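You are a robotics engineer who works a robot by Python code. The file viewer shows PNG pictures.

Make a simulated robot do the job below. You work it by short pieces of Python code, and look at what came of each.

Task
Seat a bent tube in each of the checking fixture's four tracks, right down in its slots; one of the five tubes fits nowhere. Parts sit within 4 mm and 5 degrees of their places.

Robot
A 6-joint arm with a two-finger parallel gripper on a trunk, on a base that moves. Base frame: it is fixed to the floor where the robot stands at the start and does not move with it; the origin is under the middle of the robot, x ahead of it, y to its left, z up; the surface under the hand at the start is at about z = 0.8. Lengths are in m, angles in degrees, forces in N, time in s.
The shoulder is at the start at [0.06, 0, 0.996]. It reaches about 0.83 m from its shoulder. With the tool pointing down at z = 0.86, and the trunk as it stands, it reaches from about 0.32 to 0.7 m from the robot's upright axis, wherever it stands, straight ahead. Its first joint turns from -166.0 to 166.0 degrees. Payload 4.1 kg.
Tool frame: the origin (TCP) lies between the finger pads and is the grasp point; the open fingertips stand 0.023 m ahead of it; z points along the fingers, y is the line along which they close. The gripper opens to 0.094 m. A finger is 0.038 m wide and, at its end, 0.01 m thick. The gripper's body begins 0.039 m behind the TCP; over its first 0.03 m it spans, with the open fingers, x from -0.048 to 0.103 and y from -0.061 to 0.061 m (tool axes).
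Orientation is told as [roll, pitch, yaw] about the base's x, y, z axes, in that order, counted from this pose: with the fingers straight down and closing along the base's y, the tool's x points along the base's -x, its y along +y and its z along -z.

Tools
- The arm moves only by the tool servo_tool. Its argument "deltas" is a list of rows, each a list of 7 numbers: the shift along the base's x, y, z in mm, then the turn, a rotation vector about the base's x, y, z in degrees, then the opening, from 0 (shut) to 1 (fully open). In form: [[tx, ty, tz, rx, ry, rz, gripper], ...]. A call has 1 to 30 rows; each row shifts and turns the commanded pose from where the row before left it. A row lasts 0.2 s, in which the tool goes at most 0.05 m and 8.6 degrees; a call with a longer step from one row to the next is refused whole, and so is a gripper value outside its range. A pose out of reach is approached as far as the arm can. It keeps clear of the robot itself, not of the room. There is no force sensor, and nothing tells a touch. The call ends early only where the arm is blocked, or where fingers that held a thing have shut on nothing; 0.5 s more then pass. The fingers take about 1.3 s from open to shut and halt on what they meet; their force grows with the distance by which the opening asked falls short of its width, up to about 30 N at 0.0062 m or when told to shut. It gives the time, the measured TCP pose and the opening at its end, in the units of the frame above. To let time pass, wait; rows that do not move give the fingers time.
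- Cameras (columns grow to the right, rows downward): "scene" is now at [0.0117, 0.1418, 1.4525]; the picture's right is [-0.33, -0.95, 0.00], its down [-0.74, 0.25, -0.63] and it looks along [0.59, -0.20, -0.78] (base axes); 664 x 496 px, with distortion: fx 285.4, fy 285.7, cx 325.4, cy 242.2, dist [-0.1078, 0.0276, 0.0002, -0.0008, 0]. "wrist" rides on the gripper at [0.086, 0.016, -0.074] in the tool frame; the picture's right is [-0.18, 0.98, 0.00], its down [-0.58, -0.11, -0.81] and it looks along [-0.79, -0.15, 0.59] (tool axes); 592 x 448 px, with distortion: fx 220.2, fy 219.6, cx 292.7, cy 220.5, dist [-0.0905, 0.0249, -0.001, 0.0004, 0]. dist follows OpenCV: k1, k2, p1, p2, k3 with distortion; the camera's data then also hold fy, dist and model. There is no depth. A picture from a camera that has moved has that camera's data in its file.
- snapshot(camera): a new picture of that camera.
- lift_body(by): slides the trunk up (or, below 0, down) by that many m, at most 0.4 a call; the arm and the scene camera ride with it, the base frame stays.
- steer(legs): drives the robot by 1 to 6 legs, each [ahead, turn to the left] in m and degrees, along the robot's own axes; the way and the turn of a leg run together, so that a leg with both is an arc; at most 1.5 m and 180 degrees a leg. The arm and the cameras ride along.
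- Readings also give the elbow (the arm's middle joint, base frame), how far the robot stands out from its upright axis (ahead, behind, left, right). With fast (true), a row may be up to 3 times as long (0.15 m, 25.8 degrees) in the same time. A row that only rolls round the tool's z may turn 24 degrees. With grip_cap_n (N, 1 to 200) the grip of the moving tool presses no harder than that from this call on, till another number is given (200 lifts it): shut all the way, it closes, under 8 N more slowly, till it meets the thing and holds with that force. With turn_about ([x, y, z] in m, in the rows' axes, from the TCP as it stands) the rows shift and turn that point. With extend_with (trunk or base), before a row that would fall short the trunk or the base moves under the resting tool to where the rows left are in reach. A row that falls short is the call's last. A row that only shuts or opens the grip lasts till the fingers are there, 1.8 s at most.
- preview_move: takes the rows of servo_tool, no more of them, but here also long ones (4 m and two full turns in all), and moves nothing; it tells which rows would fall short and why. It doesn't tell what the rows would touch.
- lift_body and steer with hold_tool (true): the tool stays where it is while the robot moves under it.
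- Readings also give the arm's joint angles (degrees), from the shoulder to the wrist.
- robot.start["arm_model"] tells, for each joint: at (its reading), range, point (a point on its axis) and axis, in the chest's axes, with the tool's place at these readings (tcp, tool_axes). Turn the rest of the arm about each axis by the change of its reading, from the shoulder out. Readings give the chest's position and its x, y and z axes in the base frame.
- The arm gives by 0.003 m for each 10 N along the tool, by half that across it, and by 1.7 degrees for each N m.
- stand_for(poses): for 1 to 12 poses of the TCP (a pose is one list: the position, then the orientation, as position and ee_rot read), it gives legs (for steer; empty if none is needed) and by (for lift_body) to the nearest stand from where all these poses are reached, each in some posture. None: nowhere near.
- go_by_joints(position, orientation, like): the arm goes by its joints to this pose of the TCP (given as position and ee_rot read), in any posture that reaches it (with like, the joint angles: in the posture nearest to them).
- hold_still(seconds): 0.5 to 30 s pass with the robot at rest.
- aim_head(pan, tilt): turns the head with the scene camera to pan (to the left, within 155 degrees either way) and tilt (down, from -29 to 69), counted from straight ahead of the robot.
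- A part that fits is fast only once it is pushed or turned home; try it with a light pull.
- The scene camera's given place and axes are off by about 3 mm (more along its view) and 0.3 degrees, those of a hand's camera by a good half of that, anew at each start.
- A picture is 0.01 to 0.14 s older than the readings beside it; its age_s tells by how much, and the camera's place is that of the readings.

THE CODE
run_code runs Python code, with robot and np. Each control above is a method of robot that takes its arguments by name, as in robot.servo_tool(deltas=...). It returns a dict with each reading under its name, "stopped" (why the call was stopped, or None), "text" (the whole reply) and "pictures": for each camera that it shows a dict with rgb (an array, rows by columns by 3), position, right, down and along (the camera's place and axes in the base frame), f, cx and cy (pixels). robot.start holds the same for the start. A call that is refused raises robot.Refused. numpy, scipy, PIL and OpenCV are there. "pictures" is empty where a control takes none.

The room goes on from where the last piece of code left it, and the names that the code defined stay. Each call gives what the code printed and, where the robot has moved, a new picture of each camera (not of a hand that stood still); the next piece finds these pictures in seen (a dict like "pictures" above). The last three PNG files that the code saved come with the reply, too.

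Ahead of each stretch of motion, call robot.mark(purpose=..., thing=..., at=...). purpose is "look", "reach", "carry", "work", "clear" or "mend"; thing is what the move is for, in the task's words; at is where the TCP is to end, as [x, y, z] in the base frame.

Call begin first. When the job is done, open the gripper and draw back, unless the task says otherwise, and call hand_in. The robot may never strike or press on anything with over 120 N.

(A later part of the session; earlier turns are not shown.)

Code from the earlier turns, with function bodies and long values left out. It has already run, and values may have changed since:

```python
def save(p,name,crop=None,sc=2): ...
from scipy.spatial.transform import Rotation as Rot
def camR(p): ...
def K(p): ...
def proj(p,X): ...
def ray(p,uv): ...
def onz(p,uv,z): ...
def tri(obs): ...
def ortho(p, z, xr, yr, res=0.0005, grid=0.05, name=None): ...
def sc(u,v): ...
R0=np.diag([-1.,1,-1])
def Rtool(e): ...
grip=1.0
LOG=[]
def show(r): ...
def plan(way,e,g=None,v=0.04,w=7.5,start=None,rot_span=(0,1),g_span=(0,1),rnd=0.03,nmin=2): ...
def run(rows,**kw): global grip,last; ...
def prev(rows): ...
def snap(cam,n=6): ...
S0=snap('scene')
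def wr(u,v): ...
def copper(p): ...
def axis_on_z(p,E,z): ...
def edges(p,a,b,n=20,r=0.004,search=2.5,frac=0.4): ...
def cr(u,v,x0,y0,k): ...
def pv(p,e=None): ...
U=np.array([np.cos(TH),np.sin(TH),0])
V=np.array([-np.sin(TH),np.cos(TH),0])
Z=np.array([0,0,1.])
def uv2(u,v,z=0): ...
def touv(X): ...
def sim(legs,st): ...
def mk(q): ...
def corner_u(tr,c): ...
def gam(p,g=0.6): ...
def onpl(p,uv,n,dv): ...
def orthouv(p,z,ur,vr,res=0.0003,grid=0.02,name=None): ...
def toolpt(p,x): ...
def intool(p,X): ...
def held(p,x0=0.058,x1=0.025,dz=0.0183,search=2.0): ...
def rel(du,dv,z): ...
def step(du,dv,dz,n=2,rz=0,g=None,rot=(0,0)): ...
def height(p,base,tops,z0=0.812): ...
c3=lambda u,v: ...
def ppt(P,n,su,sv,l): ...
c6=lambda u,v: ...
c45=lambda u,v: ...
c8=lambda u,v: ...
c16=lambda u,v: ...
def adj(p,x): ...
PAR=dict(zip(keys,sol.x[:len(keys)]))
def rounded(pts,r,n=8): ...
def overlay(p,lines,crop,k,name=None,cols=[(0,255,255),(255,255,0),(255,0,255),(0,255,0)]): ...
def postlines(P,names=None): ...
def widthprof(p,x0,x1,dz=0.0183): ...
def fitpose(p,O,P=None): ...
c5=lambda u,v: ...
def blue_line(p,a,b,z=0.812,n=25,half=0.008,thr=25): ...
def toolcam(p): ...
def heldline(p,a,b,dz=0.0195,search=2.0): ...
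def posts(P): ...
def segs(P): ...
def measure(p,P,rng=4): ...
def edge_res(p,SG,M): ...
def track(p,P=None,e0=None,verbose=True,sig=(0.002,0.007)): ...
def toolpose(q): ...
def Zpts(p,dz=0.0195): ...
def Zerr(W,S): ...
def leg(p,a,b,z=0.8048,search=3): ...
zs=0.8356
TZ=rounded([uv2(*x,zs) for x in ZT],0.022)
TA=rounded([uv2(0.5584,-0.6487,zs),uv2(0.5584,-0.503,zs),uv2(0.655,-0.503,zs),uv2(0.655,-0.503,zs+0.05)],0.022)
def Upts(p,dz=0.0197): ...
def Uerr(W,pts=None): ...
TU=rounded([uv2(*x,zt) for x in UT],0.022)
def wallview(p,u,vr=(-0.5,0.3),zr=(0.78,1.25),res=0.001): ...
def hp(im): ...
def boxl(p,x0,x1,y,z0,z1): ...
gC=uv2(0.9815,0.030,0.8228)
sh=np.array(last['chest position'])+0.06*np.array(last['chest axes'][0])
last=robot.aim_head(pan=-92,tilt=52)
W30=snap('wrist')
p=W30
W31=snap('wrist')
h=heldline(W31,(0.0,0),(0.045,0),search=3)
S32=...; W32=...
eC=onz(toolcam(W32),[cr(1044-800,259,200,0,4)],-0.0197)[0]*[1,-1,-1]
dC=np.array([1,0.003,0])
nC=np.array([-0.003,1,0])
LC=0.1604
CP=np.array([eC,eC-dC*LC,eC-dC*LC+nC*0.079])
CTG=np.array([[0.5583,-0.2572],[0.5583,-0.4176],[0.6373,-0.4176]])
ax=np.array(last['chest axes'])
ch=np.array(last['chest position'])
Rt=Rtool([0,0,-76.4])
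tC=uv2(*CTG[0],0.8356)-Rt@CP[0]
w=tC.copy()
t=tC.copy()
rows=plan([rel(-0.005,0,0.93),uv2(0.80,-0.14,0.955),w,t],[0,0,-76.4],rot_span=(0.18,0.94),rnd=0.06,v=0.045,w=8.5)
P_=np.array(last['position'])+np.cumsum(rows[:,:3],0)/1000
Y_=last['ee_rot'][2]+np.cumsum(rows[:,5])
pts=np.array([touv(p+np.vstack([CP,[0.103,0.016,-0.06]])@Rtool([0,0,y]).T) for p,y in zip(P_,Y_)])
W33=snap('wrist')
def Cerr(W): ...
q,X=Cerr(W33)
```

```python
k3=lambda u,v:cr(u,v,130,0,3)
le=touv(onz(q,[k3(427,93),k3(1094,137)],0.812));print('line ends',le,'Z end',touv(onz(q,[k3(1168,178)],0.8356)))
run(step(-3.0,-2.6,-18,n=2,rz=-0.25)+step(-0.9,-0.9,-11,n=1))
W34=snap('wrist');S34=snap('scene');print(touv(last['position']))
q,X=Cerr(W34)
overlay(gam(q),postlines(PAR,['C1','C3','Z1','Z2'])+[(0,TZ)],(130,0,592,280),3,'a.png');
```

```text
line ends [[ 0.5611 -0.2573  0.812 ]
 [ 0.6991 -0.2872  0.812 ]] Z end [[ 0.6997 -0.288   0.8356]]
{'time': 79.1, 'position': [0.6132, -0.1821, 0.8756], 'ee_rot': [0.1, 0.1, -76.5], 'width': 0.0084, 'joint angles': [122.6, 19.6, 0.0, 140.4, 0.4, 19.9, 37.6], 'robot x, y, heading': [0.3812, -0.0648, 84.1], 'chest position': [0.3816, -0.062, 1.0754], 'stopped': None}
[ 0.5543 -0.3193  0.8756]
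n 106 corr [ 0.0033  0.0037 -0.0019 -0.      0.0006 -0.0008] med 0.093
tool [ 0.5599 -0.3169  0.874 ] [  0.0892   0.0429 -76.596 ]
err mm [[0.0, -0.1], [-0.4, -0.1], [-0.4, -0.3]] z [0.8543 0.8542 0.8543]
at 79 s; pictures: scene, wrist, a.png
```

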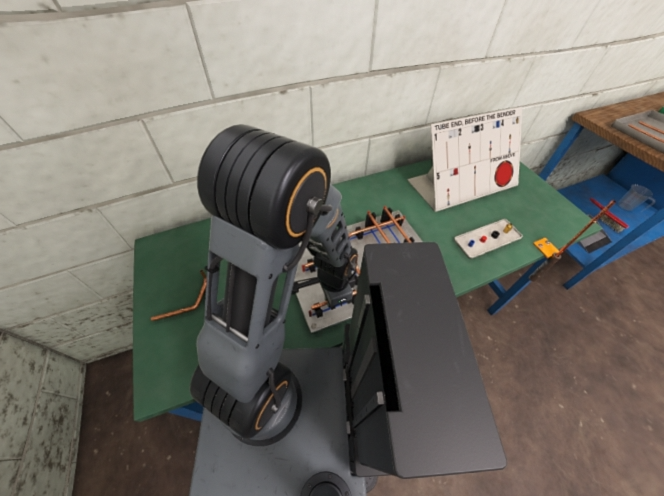

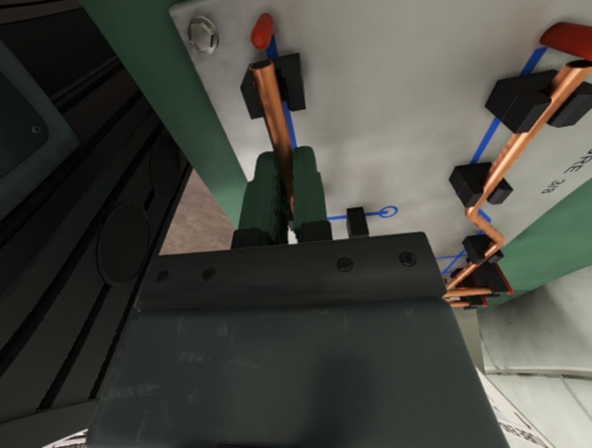

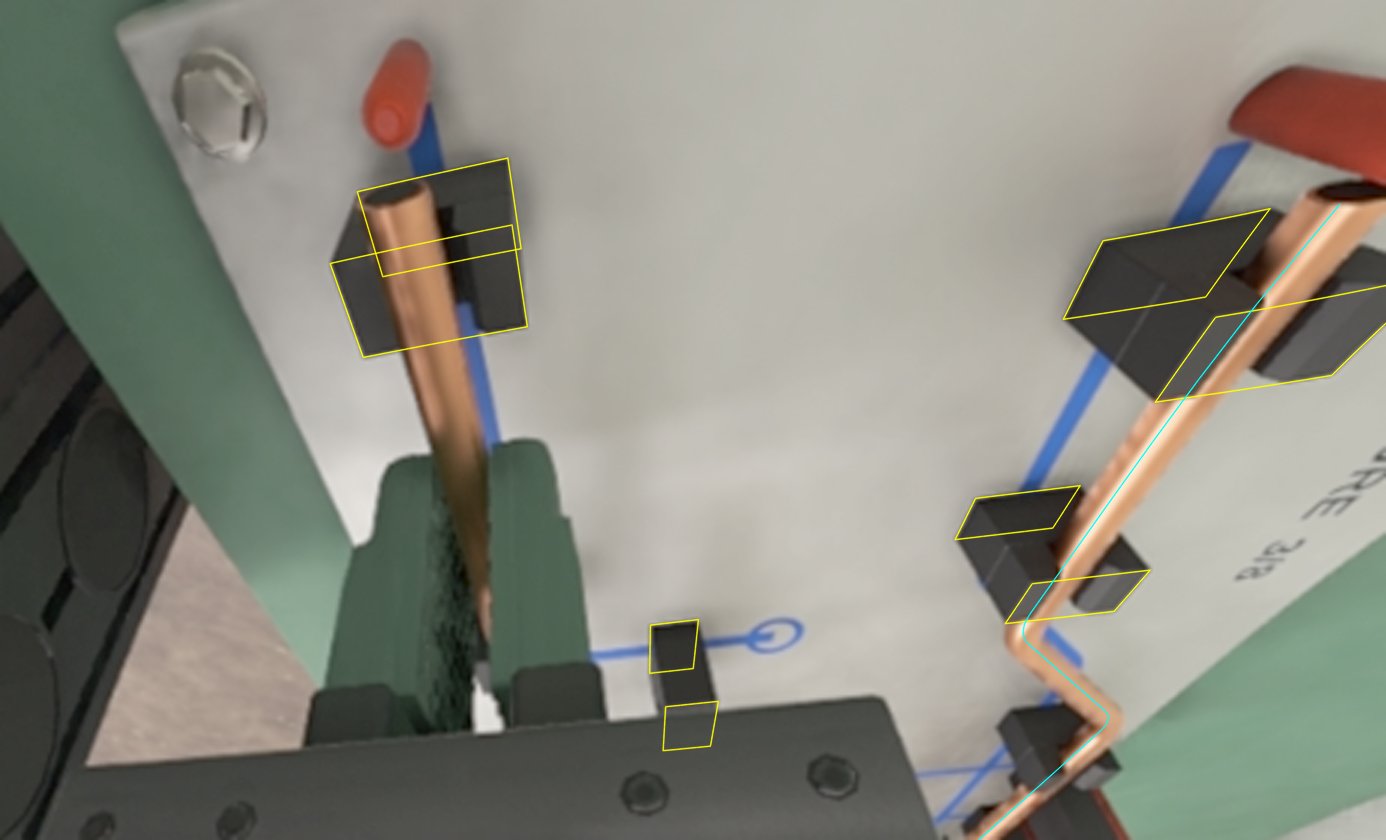

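```python
run(step(0.2,0,-5,n=1,rz=0.1)+step(0,0,-14.5,n=4))
W35=snap('wrist');print(touv(last['position']))
q,X=Cerr(W35)
TC=rounded([uv2(*x,zs) for x in CTG]+[uv2(*CTG[2],zs+0.05)],0.022)
overlay(gam(q),[(0,TC)],(130,0,592,280),3,'a.png');
```

```text
{'time': 80.5, 'position': [0.6127, -0.1816, 0.8572], 'ee_rot': [0.2, 0.3, -76.5], 'width': 0.0084, 'joint angles': [122.7, 23.5, 0.0, 139.9, 0.9, 16.6, 36.8], 'robot x, y, heading': [0.3812, -0.0648, 84.1], 'chest position': [0.3817, -0.0622, 1.0754], 'stopped': None}
[ 0.5539 -0.3186  0.8572]
n 88 corr [ 0.0032  0.004  -0.0025 -0.003  -0.0012 -0.0024] med 0.098
tool [ 0.5599 -0.317   0.8558] [  0.187   -0.0557 -76.454 ]
err mm [[-0.1, -0.3], [-0.1, -0.3], [-0.1, -0.3]] z [0.836  0.8362 0.8365]
at 81 s; pictures: scene, wrist, a.png
```

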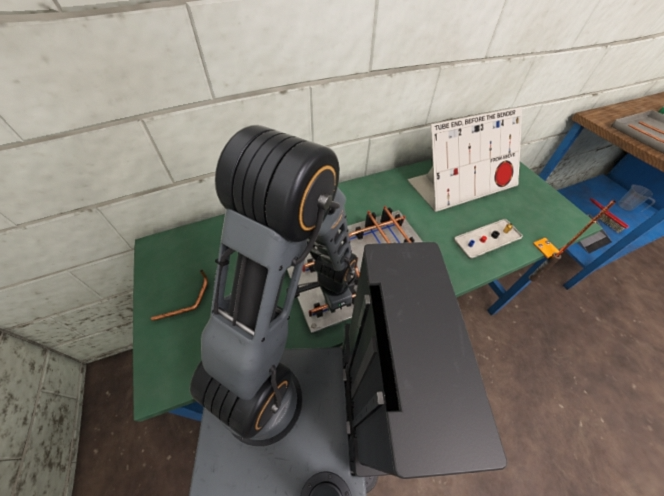

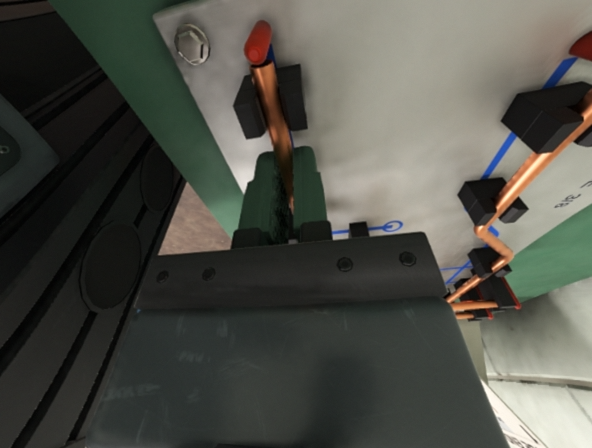

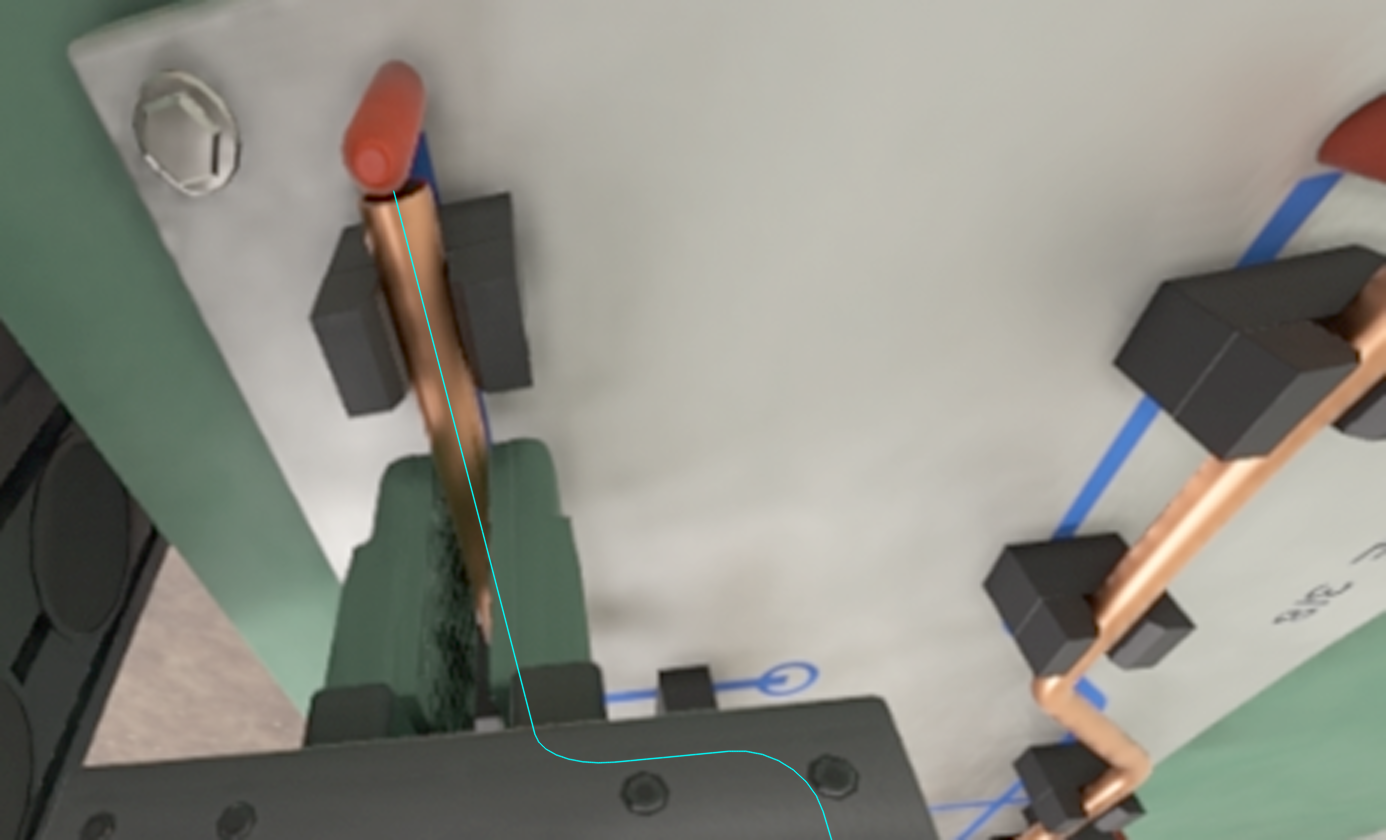

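```python
t=uv2(0.62,-0.30,1.0)
st=dict(last);st['position']=list(np.array(last['position'])+Z*0.002)
g0=grip;grip=0.4
rows=np.vstack([[[0,0,1,0,0,0,0.15],[0,0,1,0,0,0,0.3],[0,0,0,0,0,0,0.4],[0,0,0,0,0,0,0.4]],plan([rel(0,0,0.93),t],[0,0,-76.5],g=1.0,g_span=(0.2,1),start=st,v=0.035)]);grip=g0
prev(rows)
robot.mark(purpose='clear',thing='bent tube (far L)',at=list(t))
run(rows)
W36=snap('wrist');S36=snap('scene');q=track(W36)
overlay(gam(q),[(0,TC),(0,TA),(0,TZ),(0,TU)],(150,0,480,260),4.5,'a.png');
save(gam(q),'b.png',(150,0,480,260),4.5)
print('C long',leg(q,(0.5583,-0.295),(0.5583,-0.36),zs),'C short',leg(q,(0.582,-0.4176),(0.594,-0.4176),zs))
print('spare tube start',leg(S0,(0.708,0.15),(0.703,0.07)),'now',leg(S36,(0.708,0.15),(0.703,0.07)))
```

```text
12 every row is in reach
{'time': 83.6, 'position': [0.6719, -0.1501, 0.9995], 'ee_rot': [0.0, -0.3, -76.3], 'width': 0.0917, 'joint angles': [111.2, 3.2, 0.0, 131.1, -0.3, 45.5, 49.4], 'robot x, y, heading': [0.3812, -0.0648, 84.1], 'chest position': [0.3815, -0.062, 1.0754], 'stopped': None}
n 183 corr [ 0.0043  0.0022  0.0002  0.0005  0.0012 -0.0027] med 0.118
C long (array([ 0.558 , -0.3275,  0.8356]), np.float64(-90.0), np.float64(0.0113), np.float64(0.0002)) C short (array([ 0.5879, -0.4189,  0.8356]), np.float64(-2.88), np.float64(0.0123), np.float64(0.0001))
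Traceback (most recent call last):
  File "code53", line 13, in <module>
    print('spare tube start',leg(S0,(0.708,0.15),(0.703,0.07)),'now',leg(S36,(0.708,0.15),(0.703,0.07)))
                                                                     ~~~^^^^^^^^^^^^^^^^^^^^^^^^^^^^^^^
  File "code38", line 4, in leg
    c,d,yw,dia,sd=axis_on_z(p,edges(p,uv2(*a,z),uv2(*b,z),r=0.0048,frac=0.3,search=search),z);return touv(c),round(yw-13.4,2),round(dia,4),round(sd,4)
                  ~~~~~~~~~^^^^^^^^^^^^^^^^^^^^^^^^^^^^^^^^^^^^^^^^^^^^^^^^^^^^^^^^^^^^^^^^^^
  File "code7", line 18, in axis_on_z
    d0=ray(p,E[:,0]);d1=ray(p,E[:,1]);m=d0+d1;o=p['position'];X=o+m*((z-o[2])/m[:,2])[:,None]
             ~^^^^^
IndexError: too many indices for array: array is 1-dimensional, but 2 were indexed
at 84 s; pictures: scene, wrist, a.png, b.png
```

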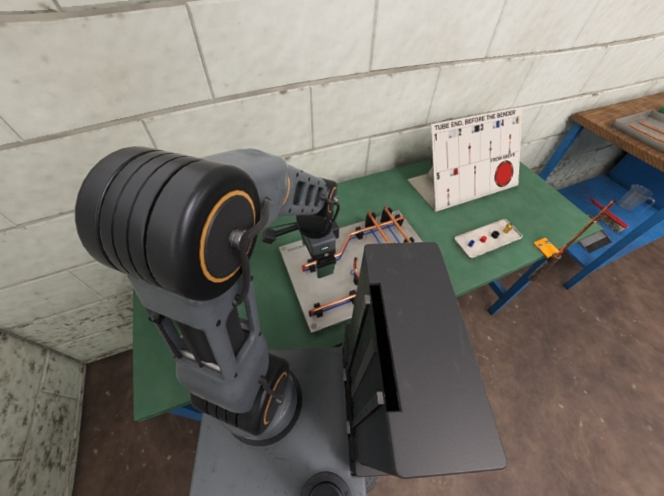

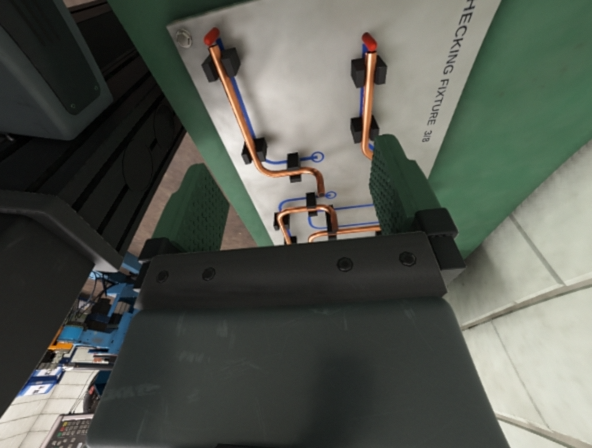

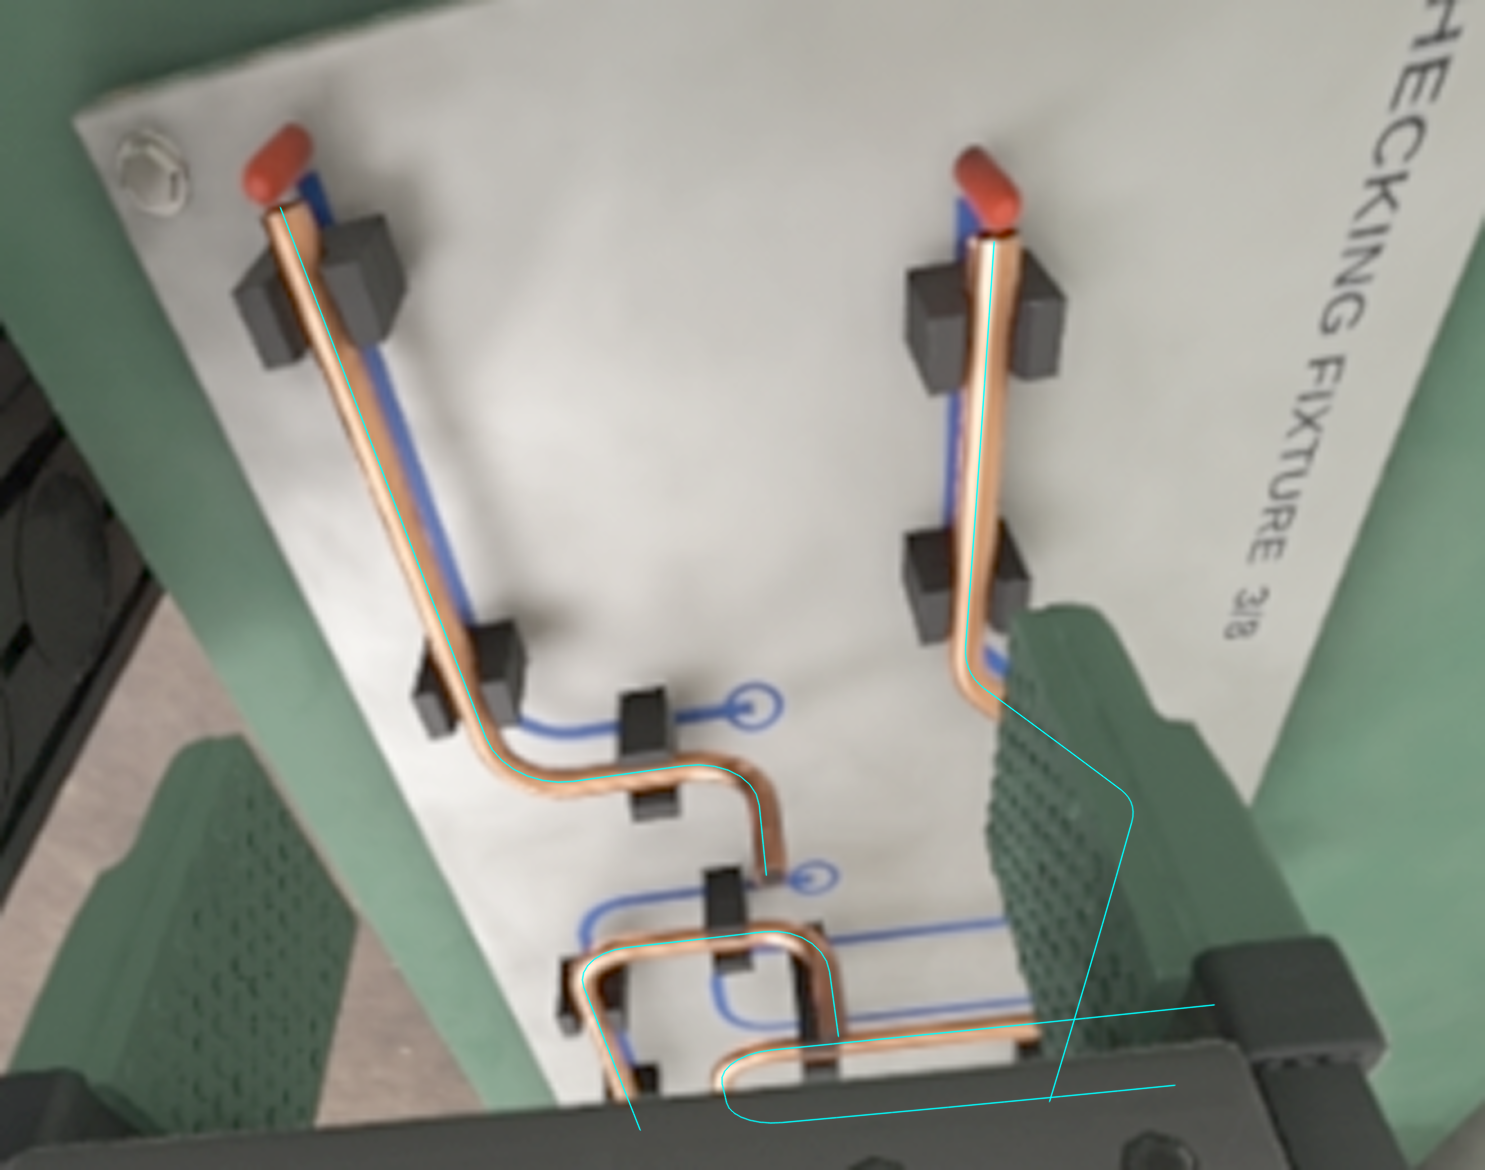

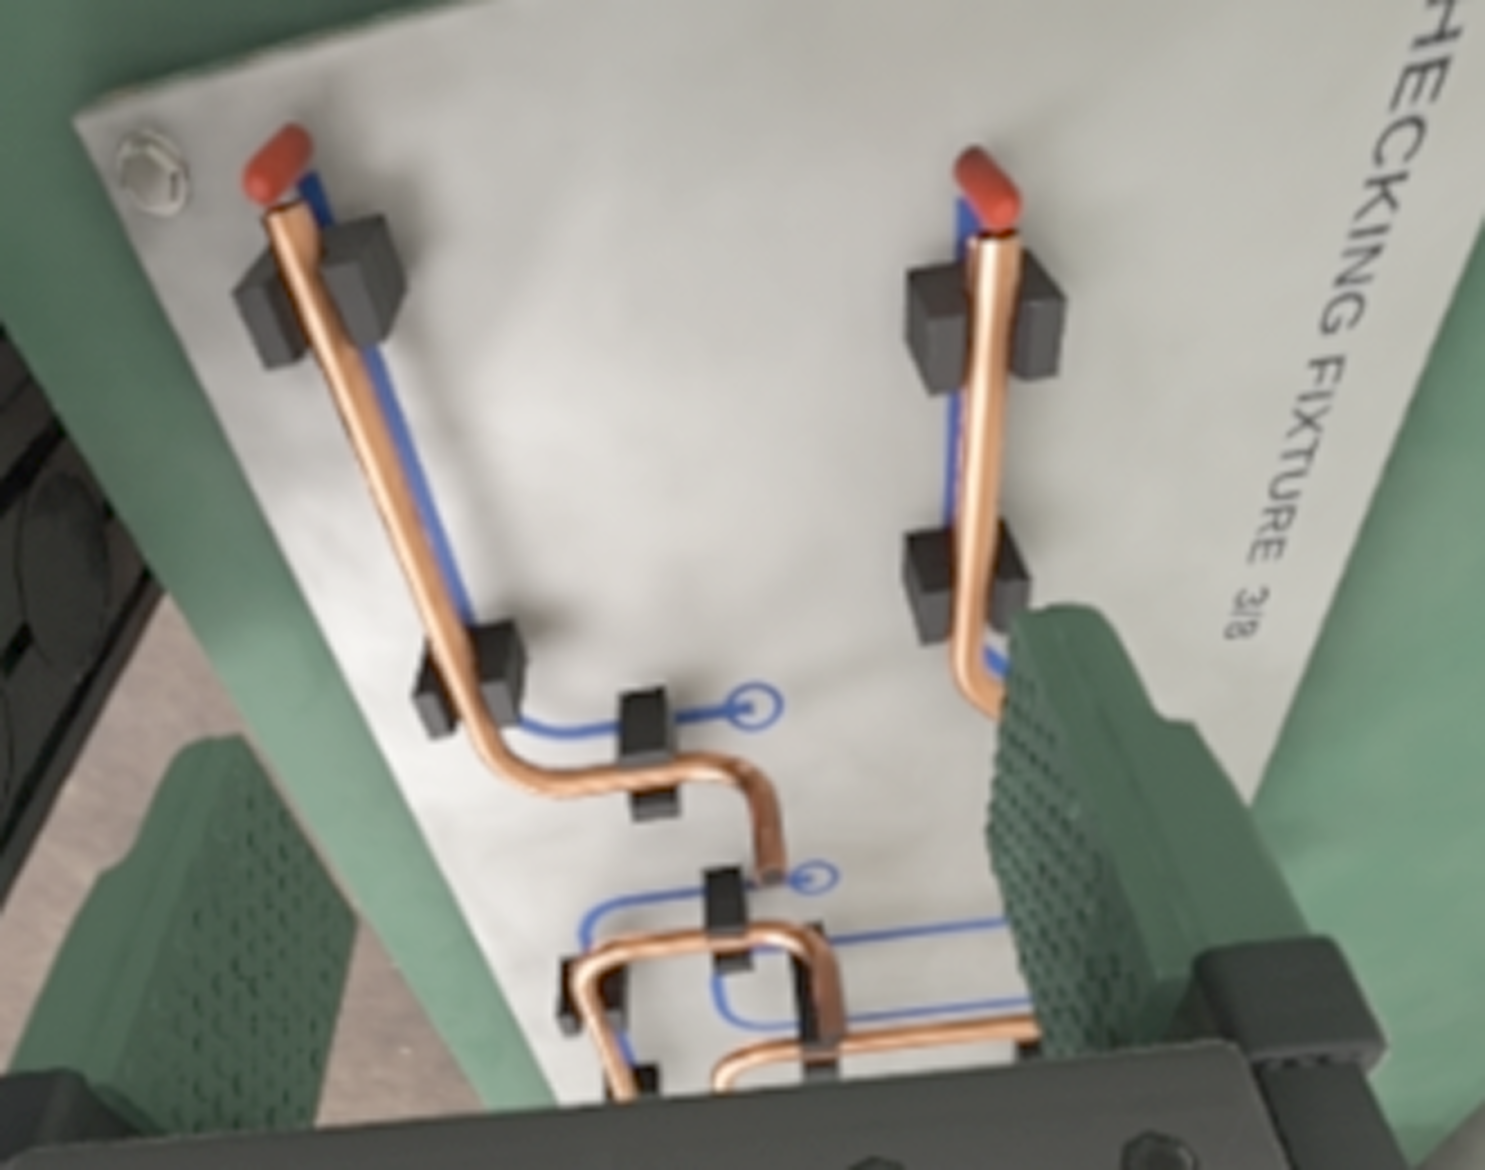

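```python
print('spare start',leg(S0,(0.78,0.15),(0.775,0.07),search=6) if False else touv(onz(S0,[sc(252,636)],0.8048)))
for nm,p in (('start',S0),('late',S34)):
    c,d,yw,dia,sd=axis_on_z(p,edges(p,[0.652,0.32,0.8048],[0.668,0.22,0.8048],r=0.0048,search=4),0.8048);print(nm,c,yw)
print([r['stopped'] for r in LOG if r['stopped']])
```

```text
spare start [[0.7042 0.1648 0.8048]]
start [0.6563 0.2693 0.8048] -79.61283329304074
late [0.6563 0.2686 0.8048] -79.47003178964559
[]
at 84 s; pictures: none, as the robot has not moved
```

Request:
hand_in()

```text
Handed in.
```

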